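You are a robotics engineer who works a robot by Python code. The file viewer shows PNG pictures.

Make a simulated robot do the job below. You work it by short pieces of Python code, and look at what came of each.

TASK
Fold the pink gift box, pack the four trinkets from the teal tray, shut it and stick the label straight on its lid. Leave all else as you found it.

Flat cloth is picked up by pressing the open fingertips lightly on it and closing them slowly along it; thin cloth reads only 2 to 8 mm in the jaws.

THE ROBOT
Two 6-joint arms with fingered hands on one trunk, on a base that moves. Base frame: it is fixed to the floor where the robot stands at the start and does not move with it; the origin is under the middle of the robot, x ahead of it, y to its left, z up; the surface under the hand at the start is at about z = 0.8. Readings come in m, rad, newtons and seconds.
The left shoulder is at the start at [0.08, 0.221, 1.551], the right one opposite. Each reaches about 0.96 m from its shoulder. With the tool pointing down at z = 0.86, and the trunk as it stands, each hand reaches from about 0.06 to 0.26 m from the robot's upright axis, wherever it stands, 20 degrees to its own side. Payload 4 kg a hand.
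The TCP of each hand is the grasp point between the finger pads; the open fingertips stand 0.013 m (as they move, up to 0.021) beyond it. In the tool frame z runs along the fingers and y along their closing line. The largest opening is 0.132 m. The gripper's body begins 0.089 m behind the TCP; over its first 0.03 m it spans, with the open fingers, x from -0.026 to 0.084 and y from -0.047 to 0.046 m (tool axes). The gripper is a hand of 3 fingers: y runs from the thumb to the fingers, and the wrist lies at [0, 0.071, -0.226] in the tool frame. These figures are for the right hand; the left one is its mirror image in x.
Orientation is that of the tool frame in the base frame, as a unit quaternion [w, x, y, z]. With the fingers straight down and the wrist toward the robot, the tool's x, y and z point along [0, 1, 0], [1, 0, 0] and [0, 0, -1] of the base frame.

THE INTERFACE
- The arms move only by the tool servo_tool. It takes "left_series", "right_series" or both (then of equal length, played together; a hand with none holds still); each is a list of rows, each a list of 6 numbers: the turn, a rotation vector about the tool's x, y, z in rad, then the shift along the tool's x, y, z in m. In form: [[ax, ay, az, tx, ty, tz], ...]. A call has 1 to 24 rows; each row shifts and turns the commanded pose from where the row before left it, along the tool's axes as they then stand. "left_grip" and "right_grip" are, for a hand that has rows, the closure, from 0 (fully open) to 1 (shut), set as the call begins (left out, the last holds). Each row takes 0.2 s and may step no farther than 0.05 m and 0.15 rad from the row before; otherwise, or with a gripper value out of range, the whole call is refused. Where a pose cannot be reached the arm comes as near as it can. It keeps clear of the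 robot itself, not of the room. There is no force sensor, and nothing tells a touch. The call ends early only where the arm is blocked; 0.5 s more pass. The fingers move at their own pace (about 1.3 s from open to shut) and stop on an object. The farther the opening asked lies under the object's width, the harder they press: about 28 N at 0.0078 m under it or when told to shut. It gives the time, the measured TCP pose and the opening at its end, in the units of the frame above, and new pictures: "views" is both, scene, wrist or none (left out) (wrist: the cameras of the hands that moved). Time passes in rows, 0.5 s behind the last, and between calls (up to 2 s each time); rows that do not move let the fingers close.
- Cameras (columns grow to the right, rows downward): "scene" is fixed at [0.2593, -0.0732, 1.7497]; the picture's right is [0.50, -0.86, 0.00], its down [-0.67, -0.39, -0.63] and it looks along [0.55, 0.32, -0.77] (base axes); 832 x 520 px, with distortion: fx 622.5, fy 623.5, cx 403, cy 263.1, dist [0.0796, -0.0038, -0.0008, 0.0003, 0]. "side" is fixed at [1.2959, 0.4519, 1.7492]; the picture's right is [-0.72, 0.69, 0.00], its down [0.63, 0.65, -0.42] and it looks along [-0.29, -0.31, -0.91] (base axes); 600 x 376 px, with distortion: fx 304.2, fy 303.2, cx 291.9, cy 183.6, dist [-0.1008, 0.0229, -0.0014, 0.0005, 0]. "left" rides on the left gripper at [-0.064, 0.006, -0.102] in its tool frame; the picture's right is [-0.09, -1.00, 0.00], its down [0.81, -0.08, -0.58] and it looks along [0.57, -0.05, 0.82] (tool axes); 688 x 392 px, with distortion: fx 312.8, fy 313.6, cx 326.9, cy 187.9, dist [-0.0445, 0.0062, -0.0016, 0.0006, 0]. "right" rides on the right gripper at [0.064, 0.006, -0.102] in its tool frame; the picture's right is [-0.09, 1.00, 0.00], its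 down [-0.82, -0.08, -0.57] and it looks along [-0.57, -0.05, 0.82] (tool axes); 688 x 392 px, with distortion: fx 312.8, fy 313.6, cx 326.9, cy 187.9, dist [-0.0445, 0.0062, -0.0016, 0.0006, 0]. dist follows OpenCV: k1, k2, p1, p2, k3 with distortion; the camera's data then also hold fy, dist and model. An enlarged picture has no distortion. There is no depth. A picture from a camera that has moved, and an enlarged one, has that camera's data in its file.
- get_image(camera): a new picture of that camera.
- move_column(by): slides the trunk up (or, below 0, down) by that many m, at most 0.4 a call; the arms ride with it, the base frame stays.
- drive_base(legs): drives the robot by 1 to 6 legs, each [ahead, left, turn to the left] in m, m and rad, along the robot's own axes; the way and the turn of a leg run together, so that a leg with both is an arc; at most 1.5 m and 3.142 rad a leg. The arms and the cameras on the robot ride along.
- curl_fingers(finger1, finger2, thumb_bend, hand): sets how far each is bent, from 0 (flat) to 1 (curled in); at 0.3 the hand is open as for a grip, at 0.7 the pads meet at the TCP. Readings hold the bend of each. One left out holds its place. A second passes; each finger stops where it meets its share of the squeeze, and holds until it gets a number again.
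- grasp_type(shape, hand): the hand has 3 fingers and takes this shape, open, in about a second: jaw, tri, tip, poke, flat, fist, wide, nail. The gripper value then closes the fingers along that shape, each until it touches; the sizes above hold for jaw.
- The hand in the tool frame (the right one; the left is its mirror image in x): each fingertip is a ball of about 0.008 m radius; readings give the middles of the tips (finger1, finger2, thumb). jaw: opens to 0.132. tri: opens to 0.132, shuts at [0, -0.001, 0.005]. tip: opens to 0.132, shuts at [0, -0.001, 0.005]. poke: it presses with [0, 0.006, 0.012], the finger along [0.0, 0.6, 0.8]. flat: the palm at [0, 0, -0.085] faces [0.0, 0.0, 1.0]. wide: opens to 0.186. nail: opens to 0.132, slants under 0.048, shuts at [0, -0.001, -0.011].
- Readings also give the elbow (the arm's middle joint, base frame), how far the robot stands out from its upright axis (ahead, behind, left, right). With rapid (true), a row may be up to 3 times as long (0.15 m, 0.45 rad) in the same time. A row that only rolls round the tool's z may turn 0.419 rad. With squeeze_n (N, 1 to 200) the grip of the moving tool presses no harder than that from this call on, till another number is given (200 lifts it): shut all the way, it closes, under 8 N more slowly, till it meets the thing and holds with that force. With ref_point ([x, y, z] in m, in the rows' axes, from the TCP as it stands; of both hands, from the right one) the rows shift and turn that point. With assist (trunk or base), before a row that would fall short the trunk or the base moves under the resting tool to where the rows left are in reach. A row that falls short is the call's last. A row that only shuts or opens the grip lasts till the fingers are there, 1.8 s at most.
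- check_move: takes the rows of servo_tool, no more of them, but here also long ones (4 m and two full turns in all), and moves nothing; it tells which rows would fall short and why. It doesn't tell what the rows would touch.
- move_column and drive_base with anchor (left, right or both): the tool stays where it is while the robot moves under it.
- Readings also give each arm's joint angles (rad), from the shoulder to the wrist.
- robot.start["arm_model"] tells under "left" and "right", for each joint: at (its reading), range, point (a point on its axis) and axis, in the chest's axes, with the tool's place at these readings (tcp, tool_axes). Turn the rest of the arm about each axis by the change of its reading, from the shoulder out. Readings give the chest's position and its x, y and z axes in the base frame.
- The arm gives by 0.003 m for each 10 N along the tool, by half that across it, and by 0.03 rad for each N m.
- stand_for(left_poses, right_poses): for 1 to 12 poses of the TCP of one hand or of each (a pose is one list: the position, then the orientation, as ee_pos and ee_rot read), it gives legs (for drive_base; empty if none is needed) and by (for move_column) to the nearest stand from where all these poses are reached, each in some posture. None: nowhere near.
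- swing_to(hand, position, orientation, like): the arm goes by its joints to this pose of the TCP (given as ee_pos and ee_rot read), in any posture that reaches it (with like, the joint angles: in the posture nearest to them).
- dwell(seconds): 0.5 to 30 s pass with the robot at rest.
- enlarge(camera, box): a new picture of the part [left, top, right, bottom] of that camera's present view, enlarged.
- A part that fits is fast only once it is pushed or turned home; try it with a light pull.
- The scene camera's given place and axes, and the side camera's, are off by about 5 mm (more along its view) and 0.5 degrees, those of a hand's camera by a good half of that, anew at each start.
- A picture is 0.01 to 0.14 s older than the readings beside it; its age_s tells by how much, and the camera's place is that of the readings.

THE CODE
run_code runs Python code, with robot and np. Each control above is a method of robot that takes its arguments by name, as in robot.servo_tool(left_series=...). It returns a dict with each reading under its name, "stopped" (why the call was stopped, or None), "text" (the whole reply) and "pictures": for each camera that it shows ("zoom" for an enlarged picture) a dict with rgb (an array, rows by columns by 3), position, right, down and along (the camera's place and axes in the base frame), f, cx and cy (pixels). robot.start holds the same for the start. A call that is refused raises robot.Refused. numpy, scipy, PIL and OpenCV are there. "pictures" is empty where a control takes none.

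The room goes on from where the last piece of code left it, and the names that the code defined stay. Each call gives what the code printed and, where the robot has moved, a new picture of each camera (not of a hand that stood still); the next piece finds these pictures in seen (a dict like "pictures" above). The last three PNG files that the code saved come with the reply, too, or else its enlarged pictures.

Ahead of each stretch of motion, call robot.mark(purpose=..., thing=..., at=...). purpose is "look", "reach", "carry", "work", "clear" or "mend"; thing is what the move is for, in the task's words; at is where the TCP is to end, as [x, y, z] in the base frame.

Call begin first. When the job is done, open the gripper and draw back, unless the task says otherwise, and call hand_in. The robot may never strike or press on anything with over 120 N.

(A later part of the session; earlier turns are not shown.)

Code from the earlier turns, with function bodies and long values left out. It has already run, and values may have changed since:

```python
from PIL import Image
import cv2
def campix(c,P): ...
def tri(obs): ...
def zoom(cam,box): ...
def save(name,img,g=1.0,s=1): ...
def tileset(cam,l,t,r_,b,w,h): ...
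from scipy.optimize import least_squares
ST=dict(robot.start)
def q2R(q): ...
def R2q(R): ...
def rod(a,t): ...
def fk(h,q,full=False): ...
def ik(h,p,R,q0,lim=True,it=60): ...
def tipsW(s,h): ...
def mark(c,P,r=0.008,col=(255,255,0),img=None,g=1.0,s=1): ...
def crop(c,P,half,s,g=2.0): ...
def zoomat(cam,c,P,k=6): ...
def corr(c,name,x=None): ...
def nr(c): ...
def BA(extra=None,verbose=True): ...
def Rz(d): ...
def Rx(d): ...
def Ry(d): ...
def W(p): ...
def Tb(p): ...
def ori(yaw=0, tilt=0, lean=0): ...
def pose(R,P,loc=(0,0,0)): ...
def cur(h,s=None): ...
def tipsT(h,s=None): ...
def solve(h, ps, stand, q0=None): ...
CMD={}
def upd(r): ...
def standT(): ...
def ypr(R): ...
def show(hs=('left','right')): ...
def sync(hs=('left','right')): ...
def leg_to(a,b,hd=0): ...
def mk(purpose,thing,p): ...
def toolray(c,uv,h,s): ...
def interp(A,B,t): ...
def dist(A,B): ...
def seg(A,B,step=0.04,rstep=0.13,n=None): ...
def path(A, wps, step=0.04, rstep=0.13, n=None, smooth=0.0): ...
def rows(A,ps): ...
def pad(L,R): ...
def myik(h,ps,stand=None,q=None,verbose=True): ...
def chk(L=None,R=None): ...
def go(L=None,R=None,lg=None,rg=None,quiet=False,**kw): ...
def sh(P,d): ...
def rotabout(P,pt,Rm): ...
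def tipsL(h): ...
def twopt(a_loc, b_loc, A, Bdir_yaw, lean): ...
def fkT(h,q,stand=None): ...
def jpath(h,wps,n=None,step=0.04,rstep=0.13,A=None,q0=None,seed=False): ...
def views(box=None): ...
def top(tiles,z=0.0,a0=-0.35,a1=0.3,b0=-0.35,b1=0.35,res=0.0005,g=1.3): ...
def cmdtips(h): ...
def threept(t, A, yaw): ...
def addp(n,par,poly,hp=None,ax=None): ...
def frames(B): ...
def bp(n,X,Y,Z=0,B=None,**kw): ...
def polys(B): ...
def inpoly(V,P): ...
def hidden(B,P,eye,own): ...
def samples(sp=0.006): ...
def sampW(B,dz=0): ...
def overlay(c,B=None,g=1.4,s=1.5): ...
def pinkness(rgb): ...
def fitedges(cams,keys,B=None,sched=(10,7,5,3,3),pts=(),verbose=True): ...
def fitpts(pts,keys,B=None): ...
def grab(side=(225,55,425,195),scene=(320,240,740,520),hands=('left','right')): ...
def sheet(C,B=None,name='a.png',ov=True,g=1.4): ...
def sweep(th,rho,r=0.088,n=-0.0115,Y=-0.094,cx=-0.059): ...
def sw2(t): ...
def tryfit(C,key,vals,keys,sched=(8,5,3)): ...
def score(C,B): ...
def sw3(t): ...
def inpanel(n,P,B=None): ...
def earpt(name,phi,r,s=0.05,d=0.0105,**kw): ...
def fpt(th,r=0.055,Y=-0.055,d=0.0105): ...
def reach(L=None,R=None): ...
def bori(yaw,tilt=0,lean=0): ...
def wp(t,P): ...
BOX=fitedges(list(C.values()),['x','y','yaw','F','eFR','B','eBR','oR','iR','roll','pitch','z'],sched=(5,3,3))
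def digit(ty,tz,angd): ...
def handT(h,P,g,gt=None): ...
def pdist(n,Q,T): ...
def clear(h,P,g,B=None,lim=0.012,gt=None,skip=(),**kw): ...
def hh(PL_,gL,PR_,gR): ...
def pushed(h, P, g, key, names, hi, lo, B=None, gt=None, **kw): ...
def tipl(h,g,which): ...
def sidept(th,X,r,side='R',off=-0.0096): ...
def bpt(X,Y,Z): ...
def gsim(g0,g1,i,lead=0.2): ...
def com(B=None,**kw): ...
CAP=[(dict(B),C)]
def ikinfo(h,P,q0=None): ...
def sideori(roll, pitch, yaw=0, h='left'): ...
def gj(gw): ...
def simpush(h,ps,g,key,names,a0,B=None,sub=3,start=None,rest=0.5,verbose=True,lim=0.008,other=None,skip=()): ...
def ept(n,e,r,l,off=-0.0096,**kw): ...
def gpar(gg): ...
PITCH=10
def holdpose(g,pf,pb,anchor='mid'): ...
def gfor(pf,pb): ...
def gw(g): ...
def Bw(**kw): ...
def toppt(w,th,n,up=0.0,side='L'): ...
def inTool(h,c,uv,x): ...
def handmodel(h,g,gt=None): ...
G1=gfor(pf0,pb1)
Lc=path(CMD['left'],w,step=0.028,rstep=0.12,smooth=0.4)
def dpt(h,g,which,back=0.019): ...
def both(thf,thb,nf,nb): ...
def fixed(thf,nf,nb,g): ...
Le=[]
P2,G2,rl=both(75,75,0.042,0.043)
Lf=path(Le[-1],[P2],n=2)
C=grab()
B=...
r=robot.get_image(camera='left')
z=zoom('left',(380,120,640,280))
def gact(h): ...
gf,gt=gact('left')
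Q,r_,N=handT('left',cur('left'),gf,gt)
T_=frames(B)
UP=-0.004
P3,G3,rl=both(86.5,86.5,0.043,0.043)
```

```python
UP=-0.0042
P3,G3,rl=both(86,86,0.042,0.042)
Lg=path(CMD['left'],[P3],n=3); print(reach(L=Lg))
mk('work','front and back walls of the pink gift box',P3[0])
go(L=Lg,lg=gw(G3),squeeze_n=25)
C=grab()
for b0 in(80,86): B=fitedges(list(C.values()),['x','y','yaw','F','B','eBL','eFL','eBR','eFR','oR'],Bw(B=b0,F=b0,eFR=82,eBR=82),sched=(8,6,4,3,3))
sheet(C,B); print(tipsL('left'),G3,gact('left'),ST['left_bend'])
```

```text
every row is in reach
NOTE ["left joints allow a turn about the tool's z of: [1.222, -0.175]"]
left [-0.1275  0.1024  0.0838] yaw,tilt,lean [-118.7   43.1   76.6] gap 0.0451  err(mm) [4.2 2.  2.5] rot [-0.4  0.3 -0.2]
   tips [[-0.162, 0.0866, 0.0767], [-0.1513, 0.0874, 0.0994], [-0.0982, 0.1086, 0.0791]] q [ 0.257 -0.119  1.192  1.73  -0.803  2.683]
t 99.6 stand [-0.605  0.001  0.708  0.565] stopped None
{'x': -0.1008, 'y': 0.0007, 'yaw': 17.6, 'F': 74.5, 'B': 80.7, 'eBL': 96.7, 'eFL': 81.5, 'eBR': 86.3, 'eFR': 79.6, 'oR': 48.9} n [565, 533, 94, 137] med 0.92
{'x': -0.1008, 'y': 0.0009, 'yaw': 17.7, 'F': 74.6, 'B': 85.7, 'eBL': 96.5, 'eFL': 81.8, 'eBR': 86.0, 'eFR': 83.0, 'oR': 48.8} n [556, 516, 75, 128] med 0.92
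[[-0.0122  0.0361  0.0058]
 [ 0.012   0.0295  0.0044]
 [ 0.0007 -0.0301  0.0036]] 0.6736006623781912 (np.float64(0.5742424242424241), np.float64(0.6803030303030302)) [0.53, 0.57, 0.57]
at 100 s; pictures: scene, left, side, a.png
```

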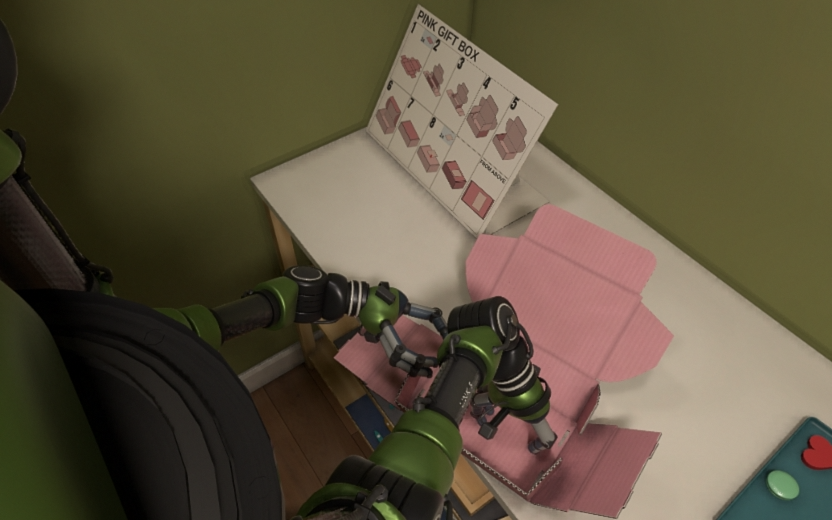

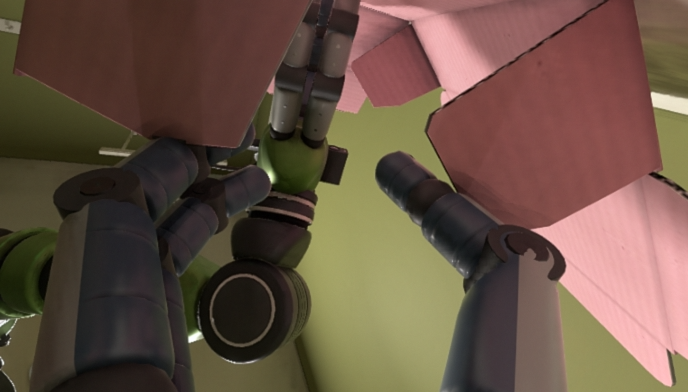

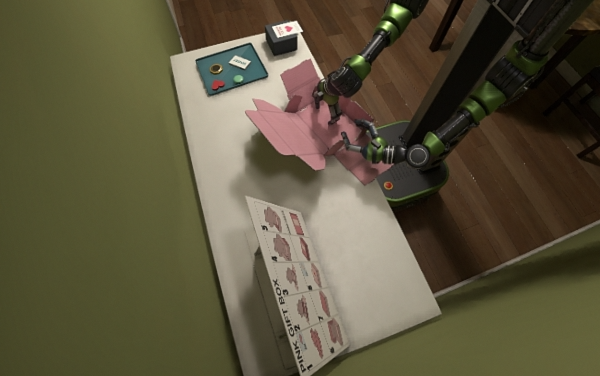

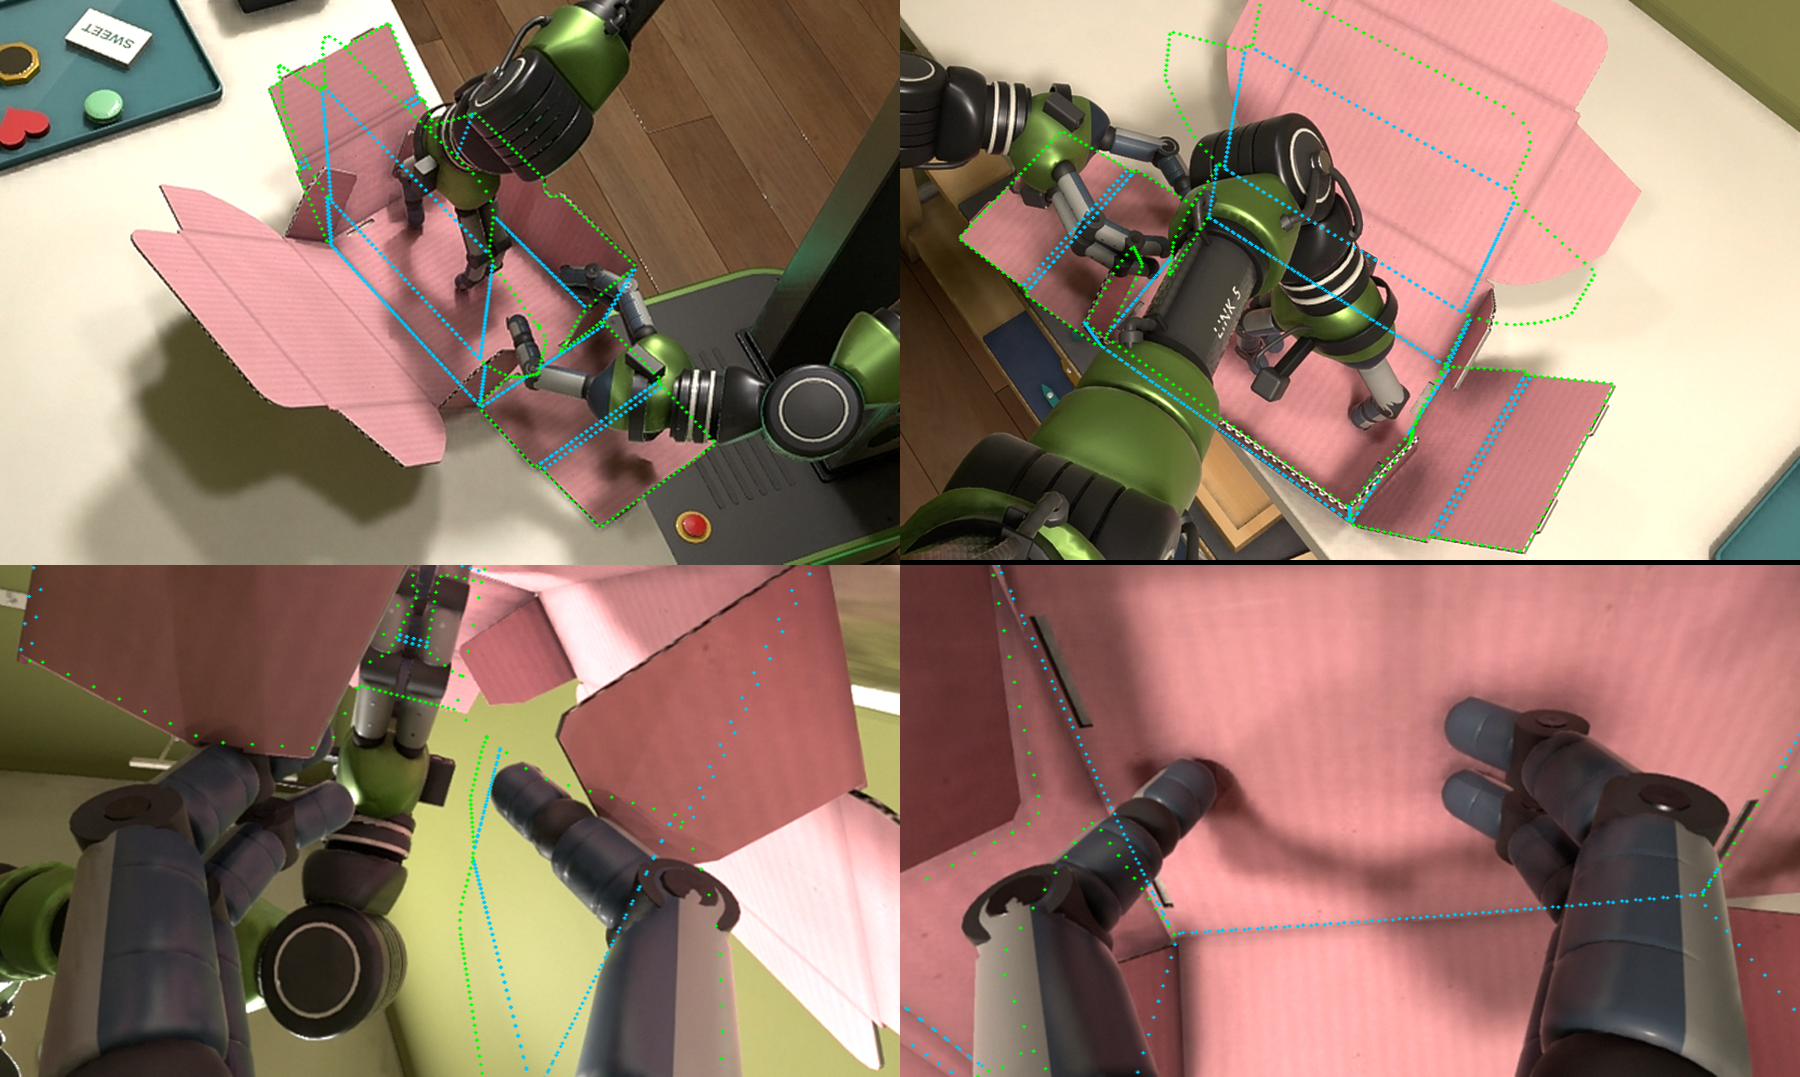

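```python
for b0 in(40,44): B=fitedges(list(C.values()),['x','y','yaw','F','B','eBL','eFL','eBR','eFR','oR'],Bw(B=b0,F=74,eFR=78,eBR=78,eBL=88,eFL=83,oR=49),sched=(8,6,4,3,3))
sheet(C,B)
z=corr(zoom('scene',(490,400,620,520)),'scene'); Image.fromarray(np.hstack([overlay(z,B,1.6,1.5),cv2.resize(np.clip(z['rgb']*1.6,0,255).astype(np.uint8),None,fx=1.5,fy=1.5)])).save('b.png')
gf,gt=gact('left'); print(clear('left',cur('left'),gf,B,gt=gt,lim=0.02))
Q,r_,N=handT('left',cur('left'),gf,gt); T_=frames(B)
for n in('eFL','eBL'):
    d,q=pdist(n,Q,T_); j=(d-r_).argmin(); print(n,N[j],np.round(q[j],4))
for F_ in(70,74,78,82,86):
    Bx=dict(B); Bx['F']=F_; Pq=np.array([bp('eFR',-0.08,-y,-0.0016,Bx) for y in(0.1158,0.14,0.16,0.185)]); print(F_,np.round(inpanel('oR',Pq,Bx)[:,2]*1000,1))
show()
```

```text
{'x': -0.1007, 'y': 0.001, 'yaw': 17.7, 'F': 74.3, 'B': 42.4, 'eBL': 86.7, 'eFL': 81.4, 'eBR': 77.2, 'eFR': 79.1, 'oR': 48.8} n [784, 598, 258, 141] med 0.73
{'x': -0.1008, 'y': 0.001, 'yaw': 17.7, 'F': 74.4, 'B': 42.4, 'eBL': 85.0, 'eFL': 81.5, 'eBR': 77.3, 'eFR': 79.1, 'oR': 48.8} n [781, 599, 259, 142] med 0.73
{'eFL': 'f1mid -5.7', 'eBL': 'thmid -3.4', 'iL': 'cam 16.7'}
eFL f1mid [-0.1472  0.1696  0.0002]
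eBL thmid [ 0.1082  0.1944 -0.    ]
70 [3.1 5.  6.6 8.6]
74 [3.1 4.  4.7 5.6]
78 [3.1 2.9 2.8 2.6]
82 [ 3.1  1.8  0.8 -0.5]
86 [ 3.   0.7 -1.2 -3.7]
left [-0.1275  0.1024  0.0838] yaw,tilt,lean [-118.7   43.1   76.6] gap 0.0451  err(mm) [4.2 2.  2.5] rot [-0.4  0.3 -0.2]
   tips [[-0.162, 0.0866, 0.0767], [-0.1513, 0.0874, 0.0994], [-0.0982, 0.1086, 0.0791]] q [ 0.257 -0.119  1.192  1.73  -0.803  2.683]
right [-0.0937 -0.0387  0.0129] yaw,tilt,lean [108.1   0.2  -0.2] gap 0.0687  err(mm) [1.2 3.6 5.4] rot [-0.3 -0.3  0.4]
   tips [[-0.1179, -0.0026, 0.0081], [-0.096, 0.0064, 0.0086], [-0.0796, -0.0803, 0.0089]] q [-0.539  0.325  0.986 -0.674 -1.511 -1.227]
t 99.6 stand [-0.605  0.001  0.708  0.565] stopped None
at 100 s; pictures: a.png
```

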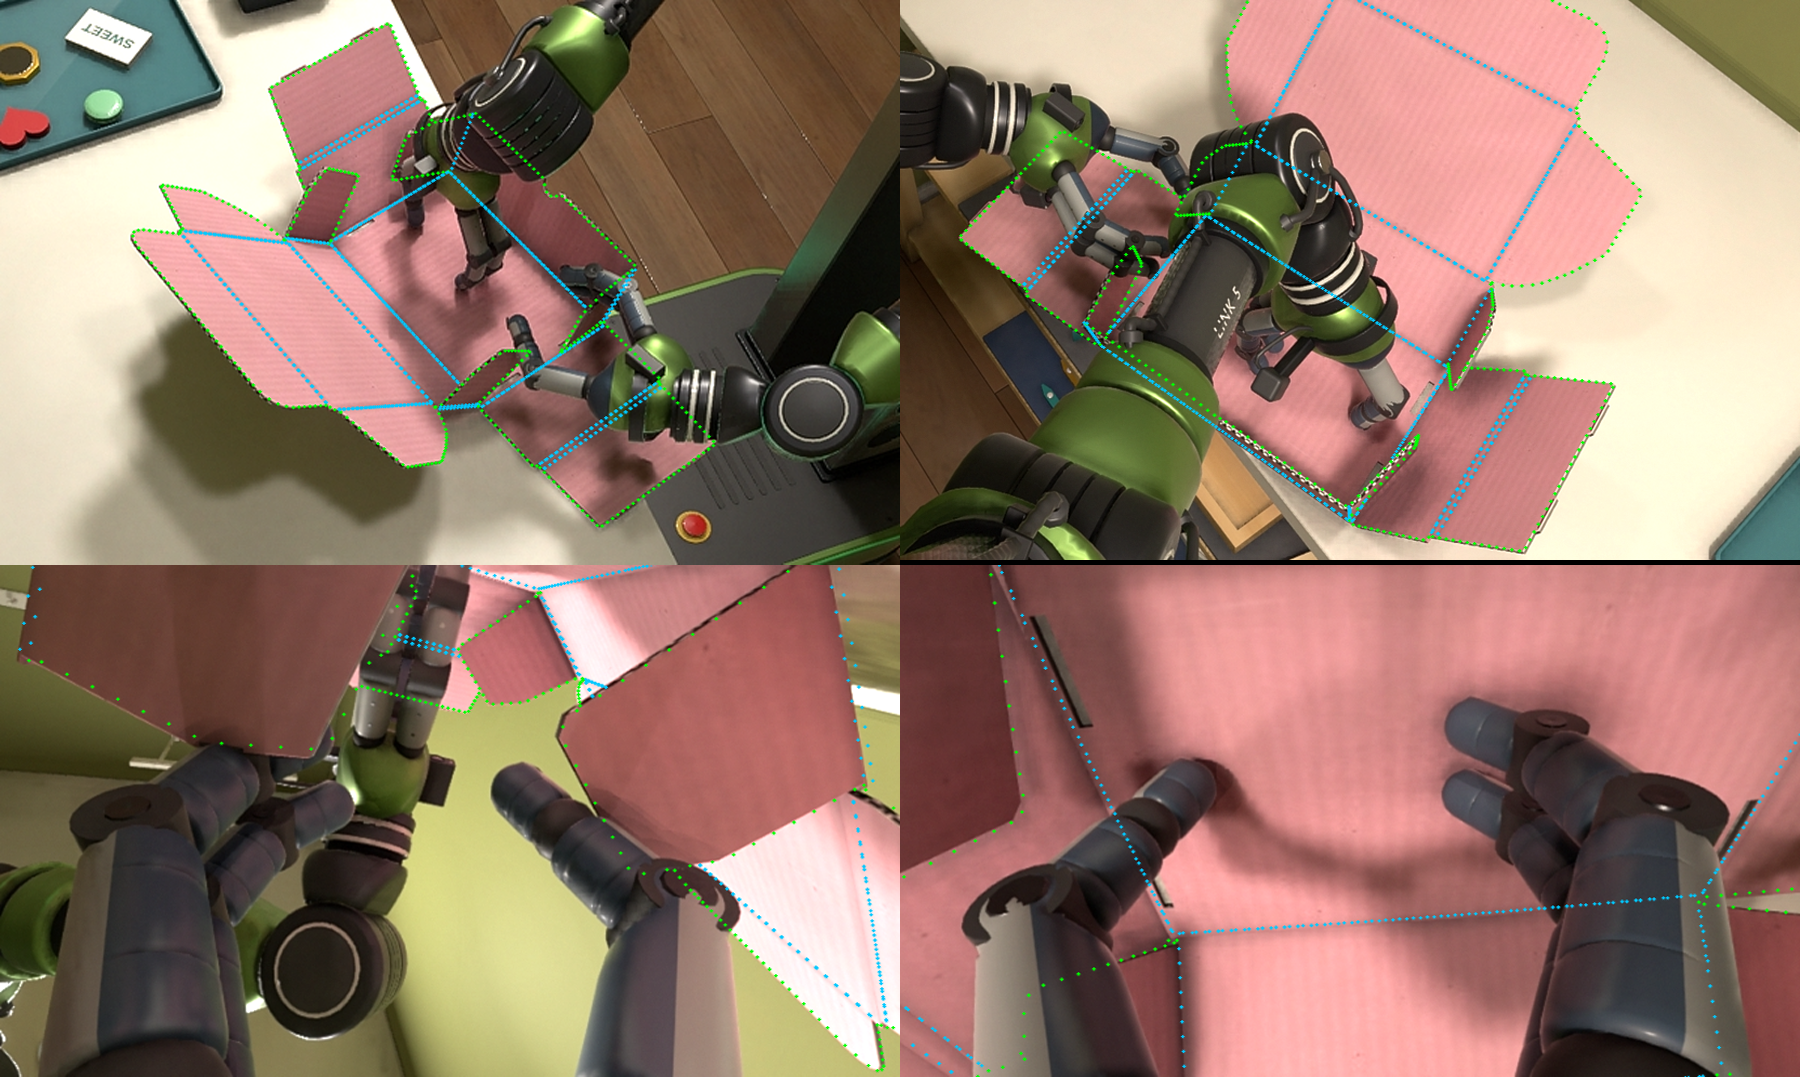

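```python
BOX.update(B); c=C['left']
for nm,uv,x in(('PIP',(14,203),-0.022),('DIP',(41,140),-0.021),('tip',(87,130),-0.012),('f2tip',(112,183),0.012),('thIP',(583,268),-0.012),('thmid',(546,212),0),('thtip',(540,192),0)):
    print(nm,np.round(inTool('left',c,np.array(uv,float),x),4))
cc=CAP[-1][1]; Image.fromarray(np.vstack([cv2.resize(np.clip(cc['left']['rgb']*1.8,0,255).astype(np.uint8),None,fx=2,fy=2,interpolation=cv2.INTER_CUBIC)])).save('b.png')
print(cc['left']['rgb'].shape, cc['side']['rgb'].shape)
# earlier wide pose, seen from the side camera
im=cv2.resize(np.clip(cc['side']['rgb']*1.5,0,255).astype(np.uint8),None,fx=3,fy=3,interpolation=cv2.INTER_CUBIC)
Q,r_,N=handT('left',Lc[-1],G1)
for uv in campix(cc['side'],W(Q[:63])): cv2.circle(im,(int((uv[0]+.5)*3),int((uv[1]+.5)*3)),2,(0,255,0),-1)
Image.fromarray(im[400:,700:]).save('c.png')
```

```text
PIP [-0.022   0.0603 -0.059 ]
DIP [-0.021   0.0747 -0.0333]
tip [-0.012  0.081 -0.009]
f2tip [ 0.012   0.0817 -0.0052]
thIP [-0.012  -0.0592 -0.0562]
thmid [ 0.     -0.0788 -0.0191]
thtip [ 0.     -0.084  -0.0063]
(392, 688, 3) (377, 600, 3)
at 100 s; pictures: b.png, c.png
```

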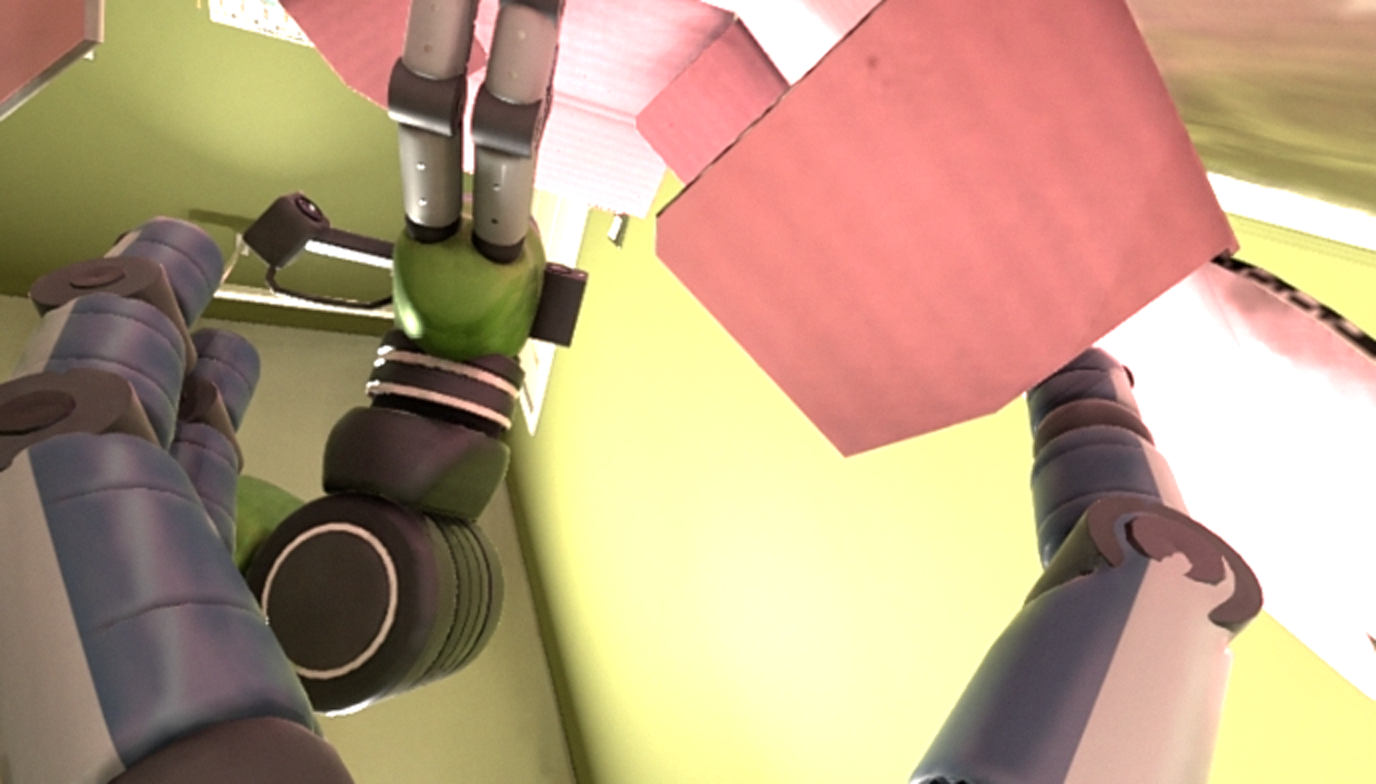

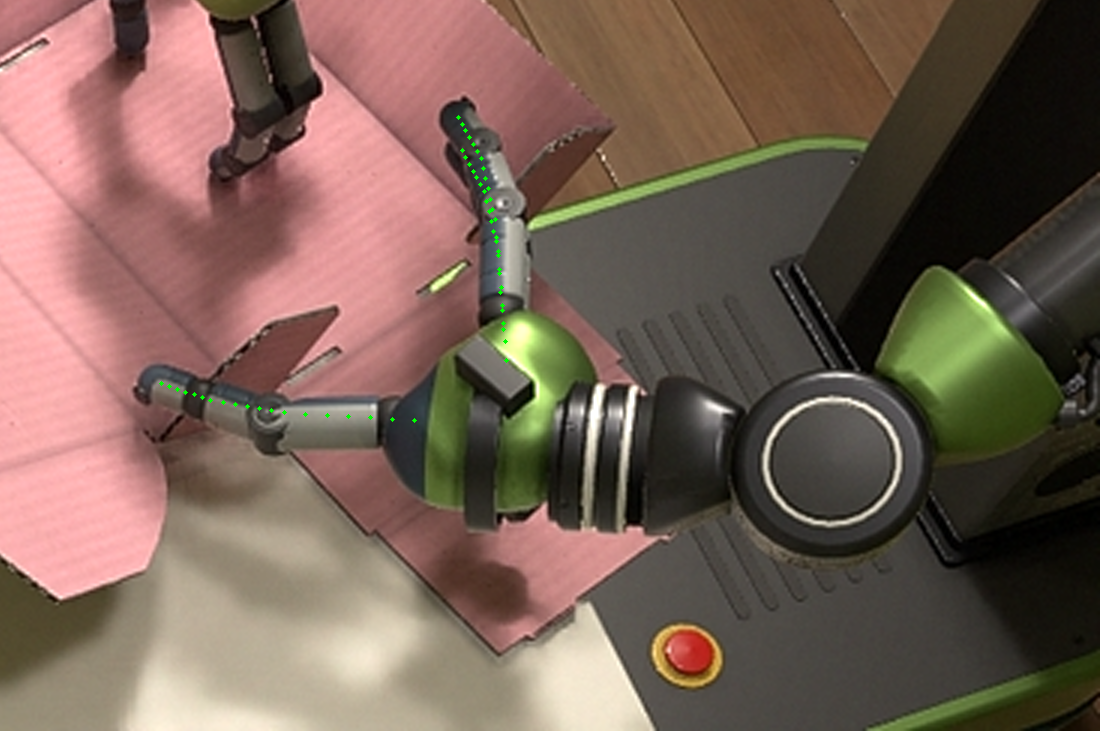

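```python
BOX.update(eFL=84,eBL=85,F=57)
UP=-0.005
L0=path(CMD['left'],[sh(CMD['left'],bpt(-0.006,0,0.027)-bpt(0,0,0))],n=3)
pf0=toppt('F',57,0.038,UP); pb1=toppt('B',62,0.038,UP); G1=gfor(pf0,pb1); print(G1,gw(G1))
TB=dpt('left',G1,'th')
w=[pose(sideori(84,PITCH),toppt('B',42.4,0.038,0.012)+[0,0,0.012],TB),pose(sideori(80,PITCH),toppt('B',42.4,0.038,0.009),TB),pose(sideori(79.5,PITCH),toppt('B',42.4,0.038,-0.001),TB)]
Lc=path(L0[-1],w,n=6,smooth=0.3)
w=[pose(sideori(rl,PITCH),toppt('B',th,0.038,UP),TB) for th,rl in((45,79),(53,79),(60,81))]+[holdpose(G1,pf0,pb1)[0]]
Ld=path(Lc[-1],w,step=0.013,rstep=0.05)
for i,P in enumerate(Lc+Ld):
    g=gsim(0.67,G1,i,0.1); print(i,round(g,2),np.round(inpanel('base',P[0]+P[1]@dpt('left',g,'th')),3),np.round(inpanel('base',P[0]+P[1]@dpt('left',g,'f1')),3),clear('left',P,g,lim=0.012))
myik('left',L0+Lc+Ld); print(reach(L=L0+Lc+Ld))
```

```text
-0.23532224217894054 0.12331969909881635
0 0.44 [0.058 0.116 0.102] [-0.046  0.115  0.105] {'eFL': 'f1mid 9.9', 'eBL': 'thmid 4.9'}
1 0.29 [0.077 0.114 0.102] [-0.04   0.113  0.104] {'eFL': 'f1mid 10.1', 'eBL': 'thmid 3.8'}
2 0.13 [0.094 0.112 0.1  ] [-0.036  0.111  0.103] {'eFL': 'f1mid 11.7', 'eBL': 'thmid 8.2'}
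3 -0.02 [0.106 0.111 0.096] [-0.037  0.109  0.102] {'eFL': 'f1mid 11.4', 'eBL': 'thmid 8.3'}
4 -0.18 [0.113 0.116 0.089] [-0.045  0.113  0.102] {'eFL': 'f1mid 6.8', 'eBL': 'thmid 6.4'}
5 -0.24 [0.109 0.118 0.08 ] [-0.054  0.114  0.098] {'eFL': 'f1mid 2.2', 'eBL': 'thdist -1.8'}
6 -0.24 [0.096 0.118 0.08 ] [-0.066  0.114  0.099] {'eFL': 'f1mid 4.9', 'eBL': 'thdist -9.4'}
7 -0.24 [0.084 0.118 0.082] [-0.079  0.115  0.097] {'eFL': 'f1mid 4.5', 'eBL': 'thdist -8.5'}
8 -0.24 [0.08  0.118 0.083] [-0.083  0.116  0.09 ] {'eFL': 'f1mid -0.4', 'eBL': 'thdist -8.5'}
9 -0.24 [0.078 0.118 0.083] [-0.085  0.118  0.082] {'eFL': 'f1dist -5.8', 'eBL': 'thdist -8.7'}
left 13 rows; ik err 0.0000 margin,row,joint (np.float64(0.23), 2, 5) max dq 0.10 q end [ 0.21 -0.12  1.17  1.85 -0.79  2.52]
every row is in reach
at 100 s; pictures: scene, side
```

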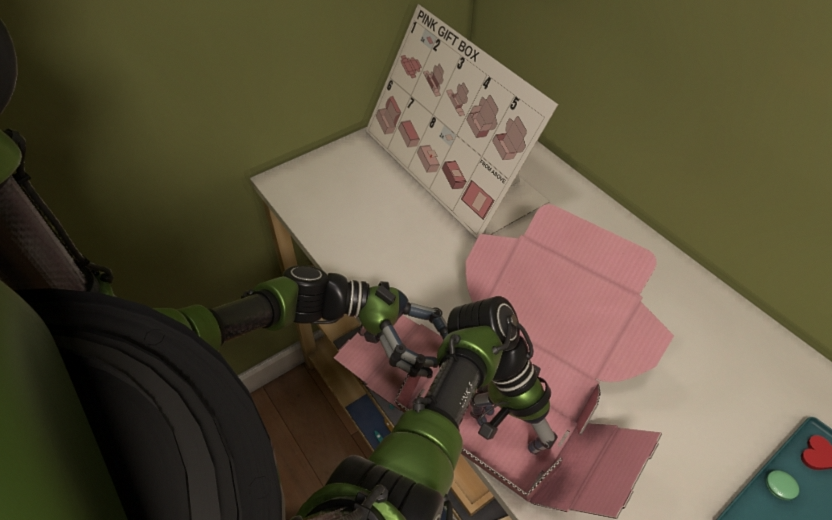

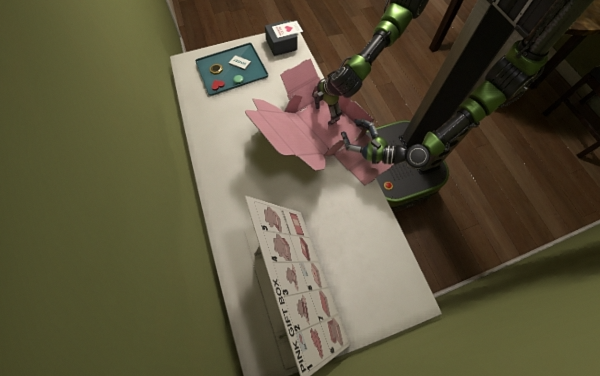

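```python
mk('mend','left ears of the pink gift box',L0[-1][0])
L0=path(CMD['left'],[sh(CMD['left'],bpt(-0.006,0,0.030)-bpt(0,0,0))],n=4)
go(L=L0)
C=grab()
for f0 in(46,52,58): B=fitedges(list(C.values()),['F','B','eBL','eFL','eFR'],Bw(F=f0),sched=(8,6,4,3,3))
sheet(C,B)
```

```text
NOTE ["left joints allow a turn about the tool's z of: [1.745, 0.0]"]
left [-0.1363  0.1005  0.1107] yaw,tilt,lean [-120.2   41.5   77. ] gap 0.044  err(mm) [ 1.1  2.  -0.6] rot [-0.3 -0.2 -0.2]
   tips [[-0.1656, 0.0876, 0.1027], [-0.1603, 0.0855, 0.126], [-0.1064, 0.1071, 0.1052]] q [ 0.255 -0.185  1.344  1.656 -0.792  2.789]
t 101.2 stand [-0.605  0.001  0.708  0.565] stopped None
{'F': 58.5, 'B': 41.9, 'eBL': 84.5, 'eFL': 81.7, 'eFR': 77.3} n [773, 588, 248, 140] med 0.7
{'F': 58.5, 'B': 41.9, 'eBL': 84.5, 'eFL': 81.7, 'eFR': 77.3} n [774, 588, 248, 140] med 0.7
{'F': 58.5, 'B': 41.9, 'eBL': 84.5, 'eFL': 81.6, 'eFR': 77.4} n [774, 588, 248, 140] med 0.7
at 101 s; pictures: scene, left, side, a.png
```

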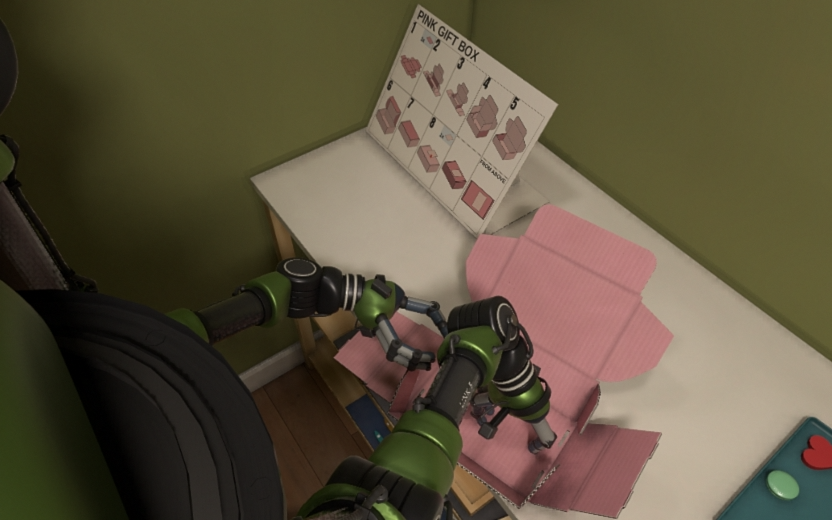

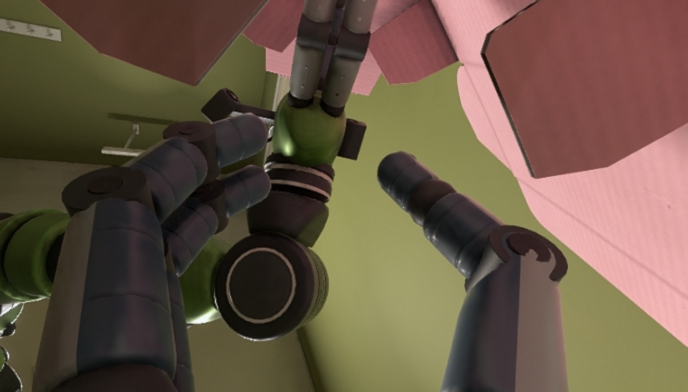

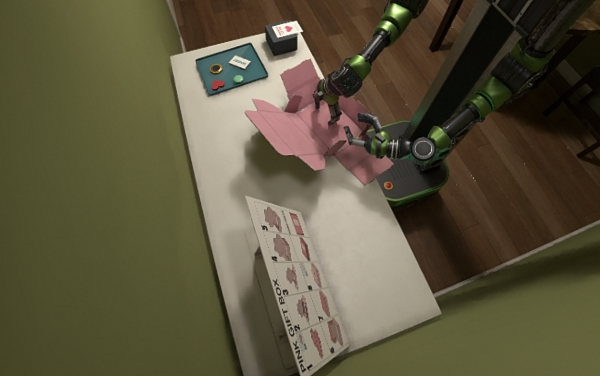

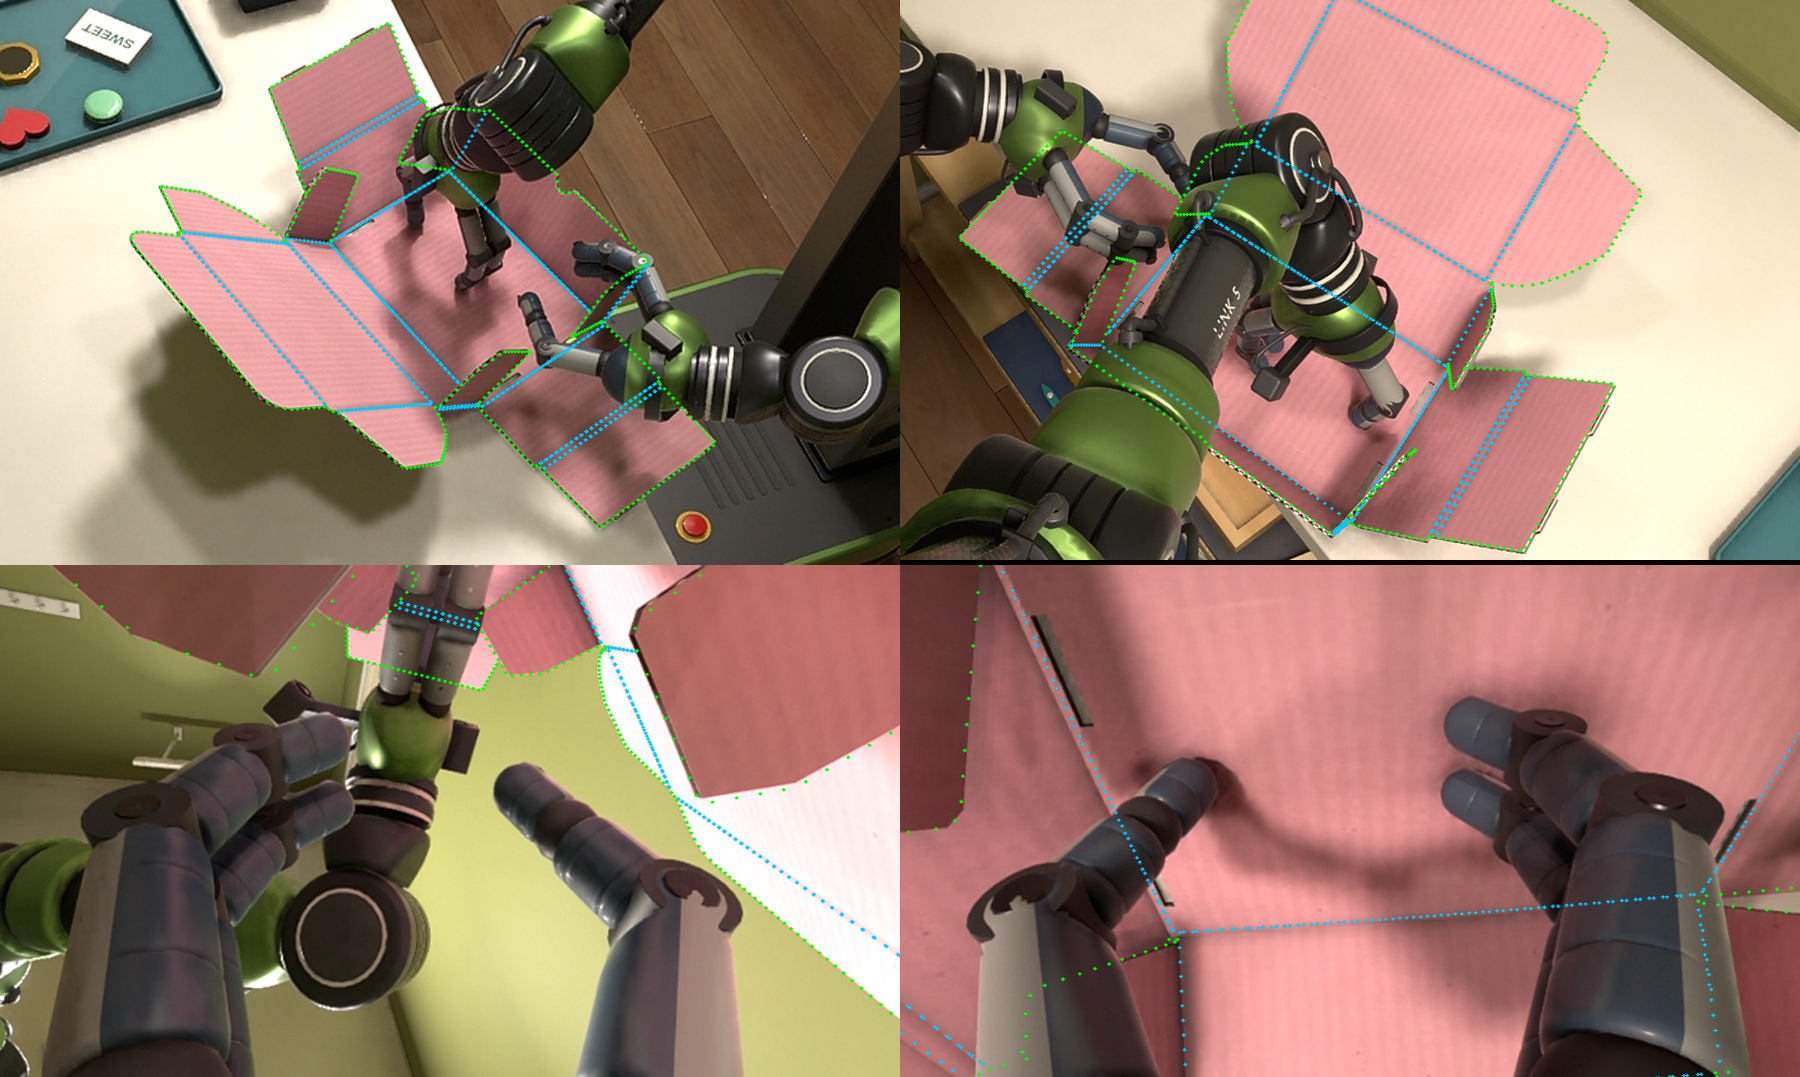

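```python
BOX.update(B); OFFL=np.array([-0.0011,-0.002,0.0005])
pf0=toppt('F',59.5,0.038,UP); pb1=toppt('B',63,0.038,UP); G1=gfor(pf0,pb1); print(G1,gw(G1))
TB=dpt('left',G1,'th')
w=[pose(sideori(84,PITCH),toppt('B',42,0.038,0.012)+[0,0,0.013],TB),pose(sideori(80,PITCH),toppt('B',42,0.038,0.009),TB),pose(sideori(79,PITCH),toppt('B',42,0.038,-0.001),TB)]
Lc=path(CMD['left'],[sh(P,OFFL) for P in w],n=6,smooth=0.3)
w=[pose(sideori(rl,PITCH),toppt('B',th,0.038,UP),TB) for th,rl in((45,78.5),(53,78.5),(61,81))]+[holdpose(G1,pf0,pb1)[0]]
Ld=path(Lc[-1],[sh(P,OFFL) for P in w],step=0.013,rstep=0.05)
txt=reach(L=Lc+Ld); print(txt)
def contacts(B):
    gf,gt=gact('left'); Q,r_,N=handT('left',cur('left'),gf,gt); T_=frames(B); out={}
    for n,w_ in(('eFL','f1'),('eBL','th')):
        idx=[i for i,x in enumerate(N) if x.startswith(w_) and 'prox' not in x]; q=(Q[idx]-T_[n][0])@T_[n][1]; z=q[:,2]+0.0008
        c=[np.interp(0,z,q[:,k]) for k in(0,1)]; r=abs(c[0])-0.0765; l=c[1]-0.1145
        out[n]=dict(n=round(l,4),above=round(r-np.interp(l,[0,0.0475,0.0735],[0.0735,0.070,0.0565]),4),tipin=round(z[-1],4))
    print(out,'g',round(gf,2),round(gt,2))
if 'every row' in txt:
    mk('work','front and back walls of the pink gift box',Ld[-1][0])
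    go(L=Lc+Ld,lg=gw(G1))
    C=grab()
    for b0 in(57,63): B=fitedges(list(C.values()),['F','B','eBL','eFL','eFR','eBR'],Bw(B=b0),sched=(8,6,4,3,3))
    sheet(C,B); contacts(B)
```

```text
-0.17958992282755046 0.16287166767077055
every row is in reach
NOTE ["left joints allow a turn about the tool's z of: [1.222, -0.175]"]
left [-0.131   0.0936  0.0881] yaw,tilt,lean [-139.2   22.9   79.1] gap 0.1529  err(mm) [2.8 1.9 2.1] rot [ 0.   0.  -0.2]
   tips [[-0.2158, 0.0712, 0.0827], [-0.2116, 0.0673, 0.1066], [-0.0499, 0.1226, 0.0819]] q [ 0.227 -0.134  1.201  1.822 -0.799  2.552]
t 104.1 stand [-0.605  0.001  0.708  0.565] stopped None
{'F': 58.1, 'B': 62.7, 'eBL': 85.4, 'eFL': 78.5, 'eFR': 77.1, 'eBR': 77.4} n [804, 616, 232, 170] med 0.87
{'F': 58.1, 'B': 63.3, 'eBL': 84.2, 'eFL': 78.5, 'eFR': 77.1, 'eBR': 77.2} n [802, 622, 243, 170] med 0.74
{'eFL': {'n': np.float64(0.0442), 'above': np.float64(0.0049), 'tipin': np.float64(0.0198)}, 'eBL': {'n': np.float64(0.0377), 'above': np.float64(0.0068), 'tipin': np.float64(0.0163)}} g -0.2 -0.17
at 104 s; pictures: scene, left, side, a.png
```

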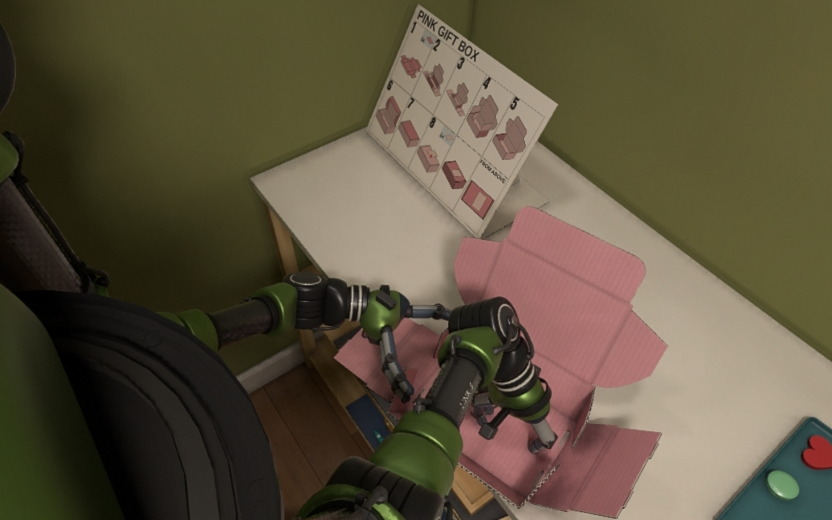

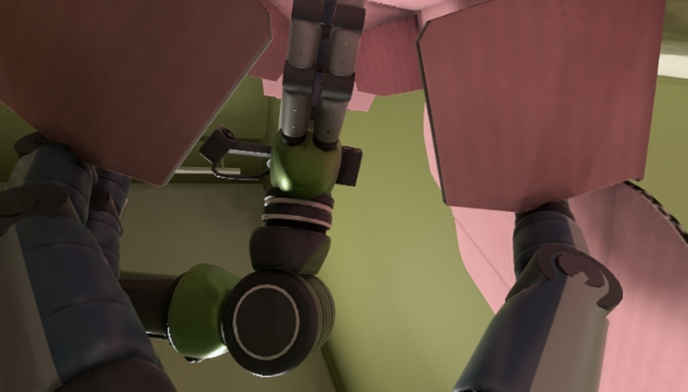

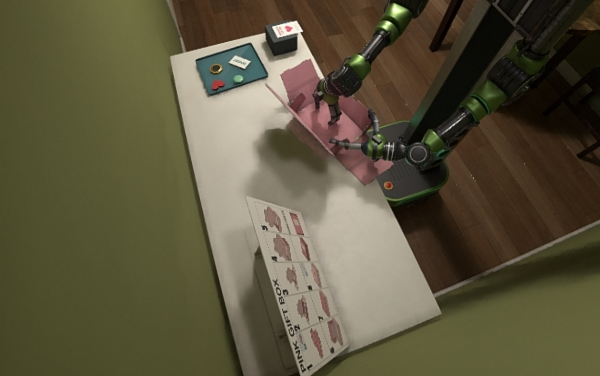

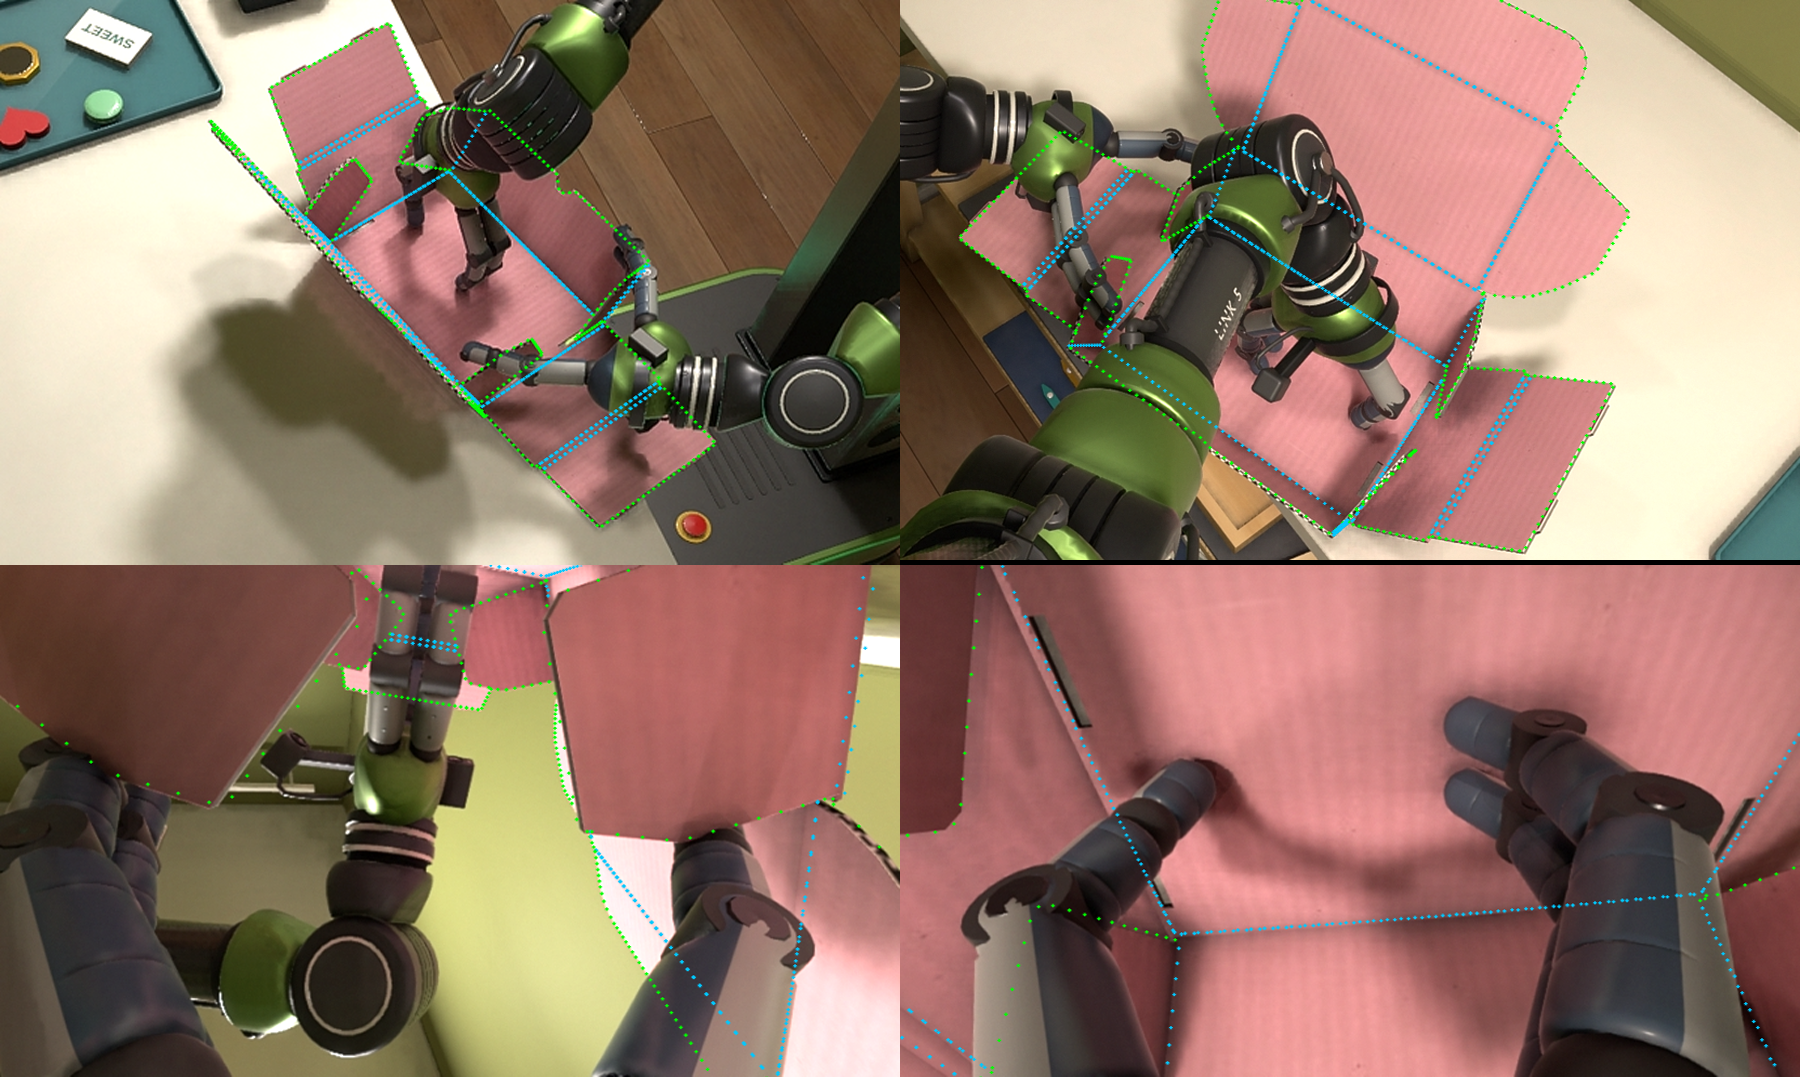

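```python
BOX.update(B)
def stepto(thf,thb,nf,nb,af,ab,ef,eb):
    BOX.update(eFL=ef,eBL=eb)
    pf,pb=toppt('F',thf,nf,af-0.0088),toppt('B',thb,nb,ab-0.0088); g=gfor(pf,pb); P,rl=holdpose(g,pf,pb); P=sh(P,OFFL)
    print('g',round(g,3),'roll',round(rl,1),'shift',np.round(Rz(-BOX['yaw'])@(P[0]-CMD['left'][0]),4))
    go(L=path(CMD['left'],[P],n=2),lg=gw(g))
    C=grab(); best=None
    for d in(-5,0):
        Bx=fitedges(list(C.values()),['F','B','eBL','eFL','eFR','eBR','oR'],Bw(F=thf+d,B=thb+d),sched=(8,6,4,3,3))
    sheet(C,Bx); contacts(Bx); return C,Bx
mk('work','front and back walls of the pink gift box',CMD['left'][0])
C,B=stepto(68,71,0.042,0.038,0.002,0.0035,81,85)
```

```text
g 0.135 roll 84.5 shift [0.0026 0.0061 0.0002]
NOTE ["left joints allow a turn about the tool's z of: [1.222, -0.175]"]
left [-0.1318  0.0994  0.0859] yaw,tilt,lean [-134.3   27.6   78.8] gap 0.1265  err(mm) [ 1.4  1.1 -0.3] rot [-0.  -0.2 -0.1]
   tips [[-0.2091, 0.076, 0.0815], [-0.1829, 0.0715, 0.1019], [-0.0779, 0.1103, 0.0797]] q [ 0.251 -0.131  1.196  1.796 -0.819  2.578]
t 105.2 stand [-0.605  0.001  0.708  0.451] stopped None
{'F': 67.8, 'B': 64.3, 'eBL': 86.7, 'eFL': 77.4, 'eFR': 78.2, 'eBR': 78.2, 'oR': 48.3} n [595, 535, 181, 186] med 0.75
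{'F': 67.8, 'B': 70.9, 'eBL': 87.7, 'eFL': 77.4, 'eFR': 78.2, 'eBR': 78.0, 'oR': 48.3} n [689, 577, 211, 184] med 0.84
{'eFL': {'n': np.float64(0.0343), 'above': np.float64(0.0063), 'tipin': np.float64(0.0175)}, 'eBL': {'n': np.float64(0.0451), 'above': np.float64(0.0022), 'tipin': np.float64(0.0163)}} g -0.09 0.3
at 107 s; pictures: scene, left, side, a.png
```

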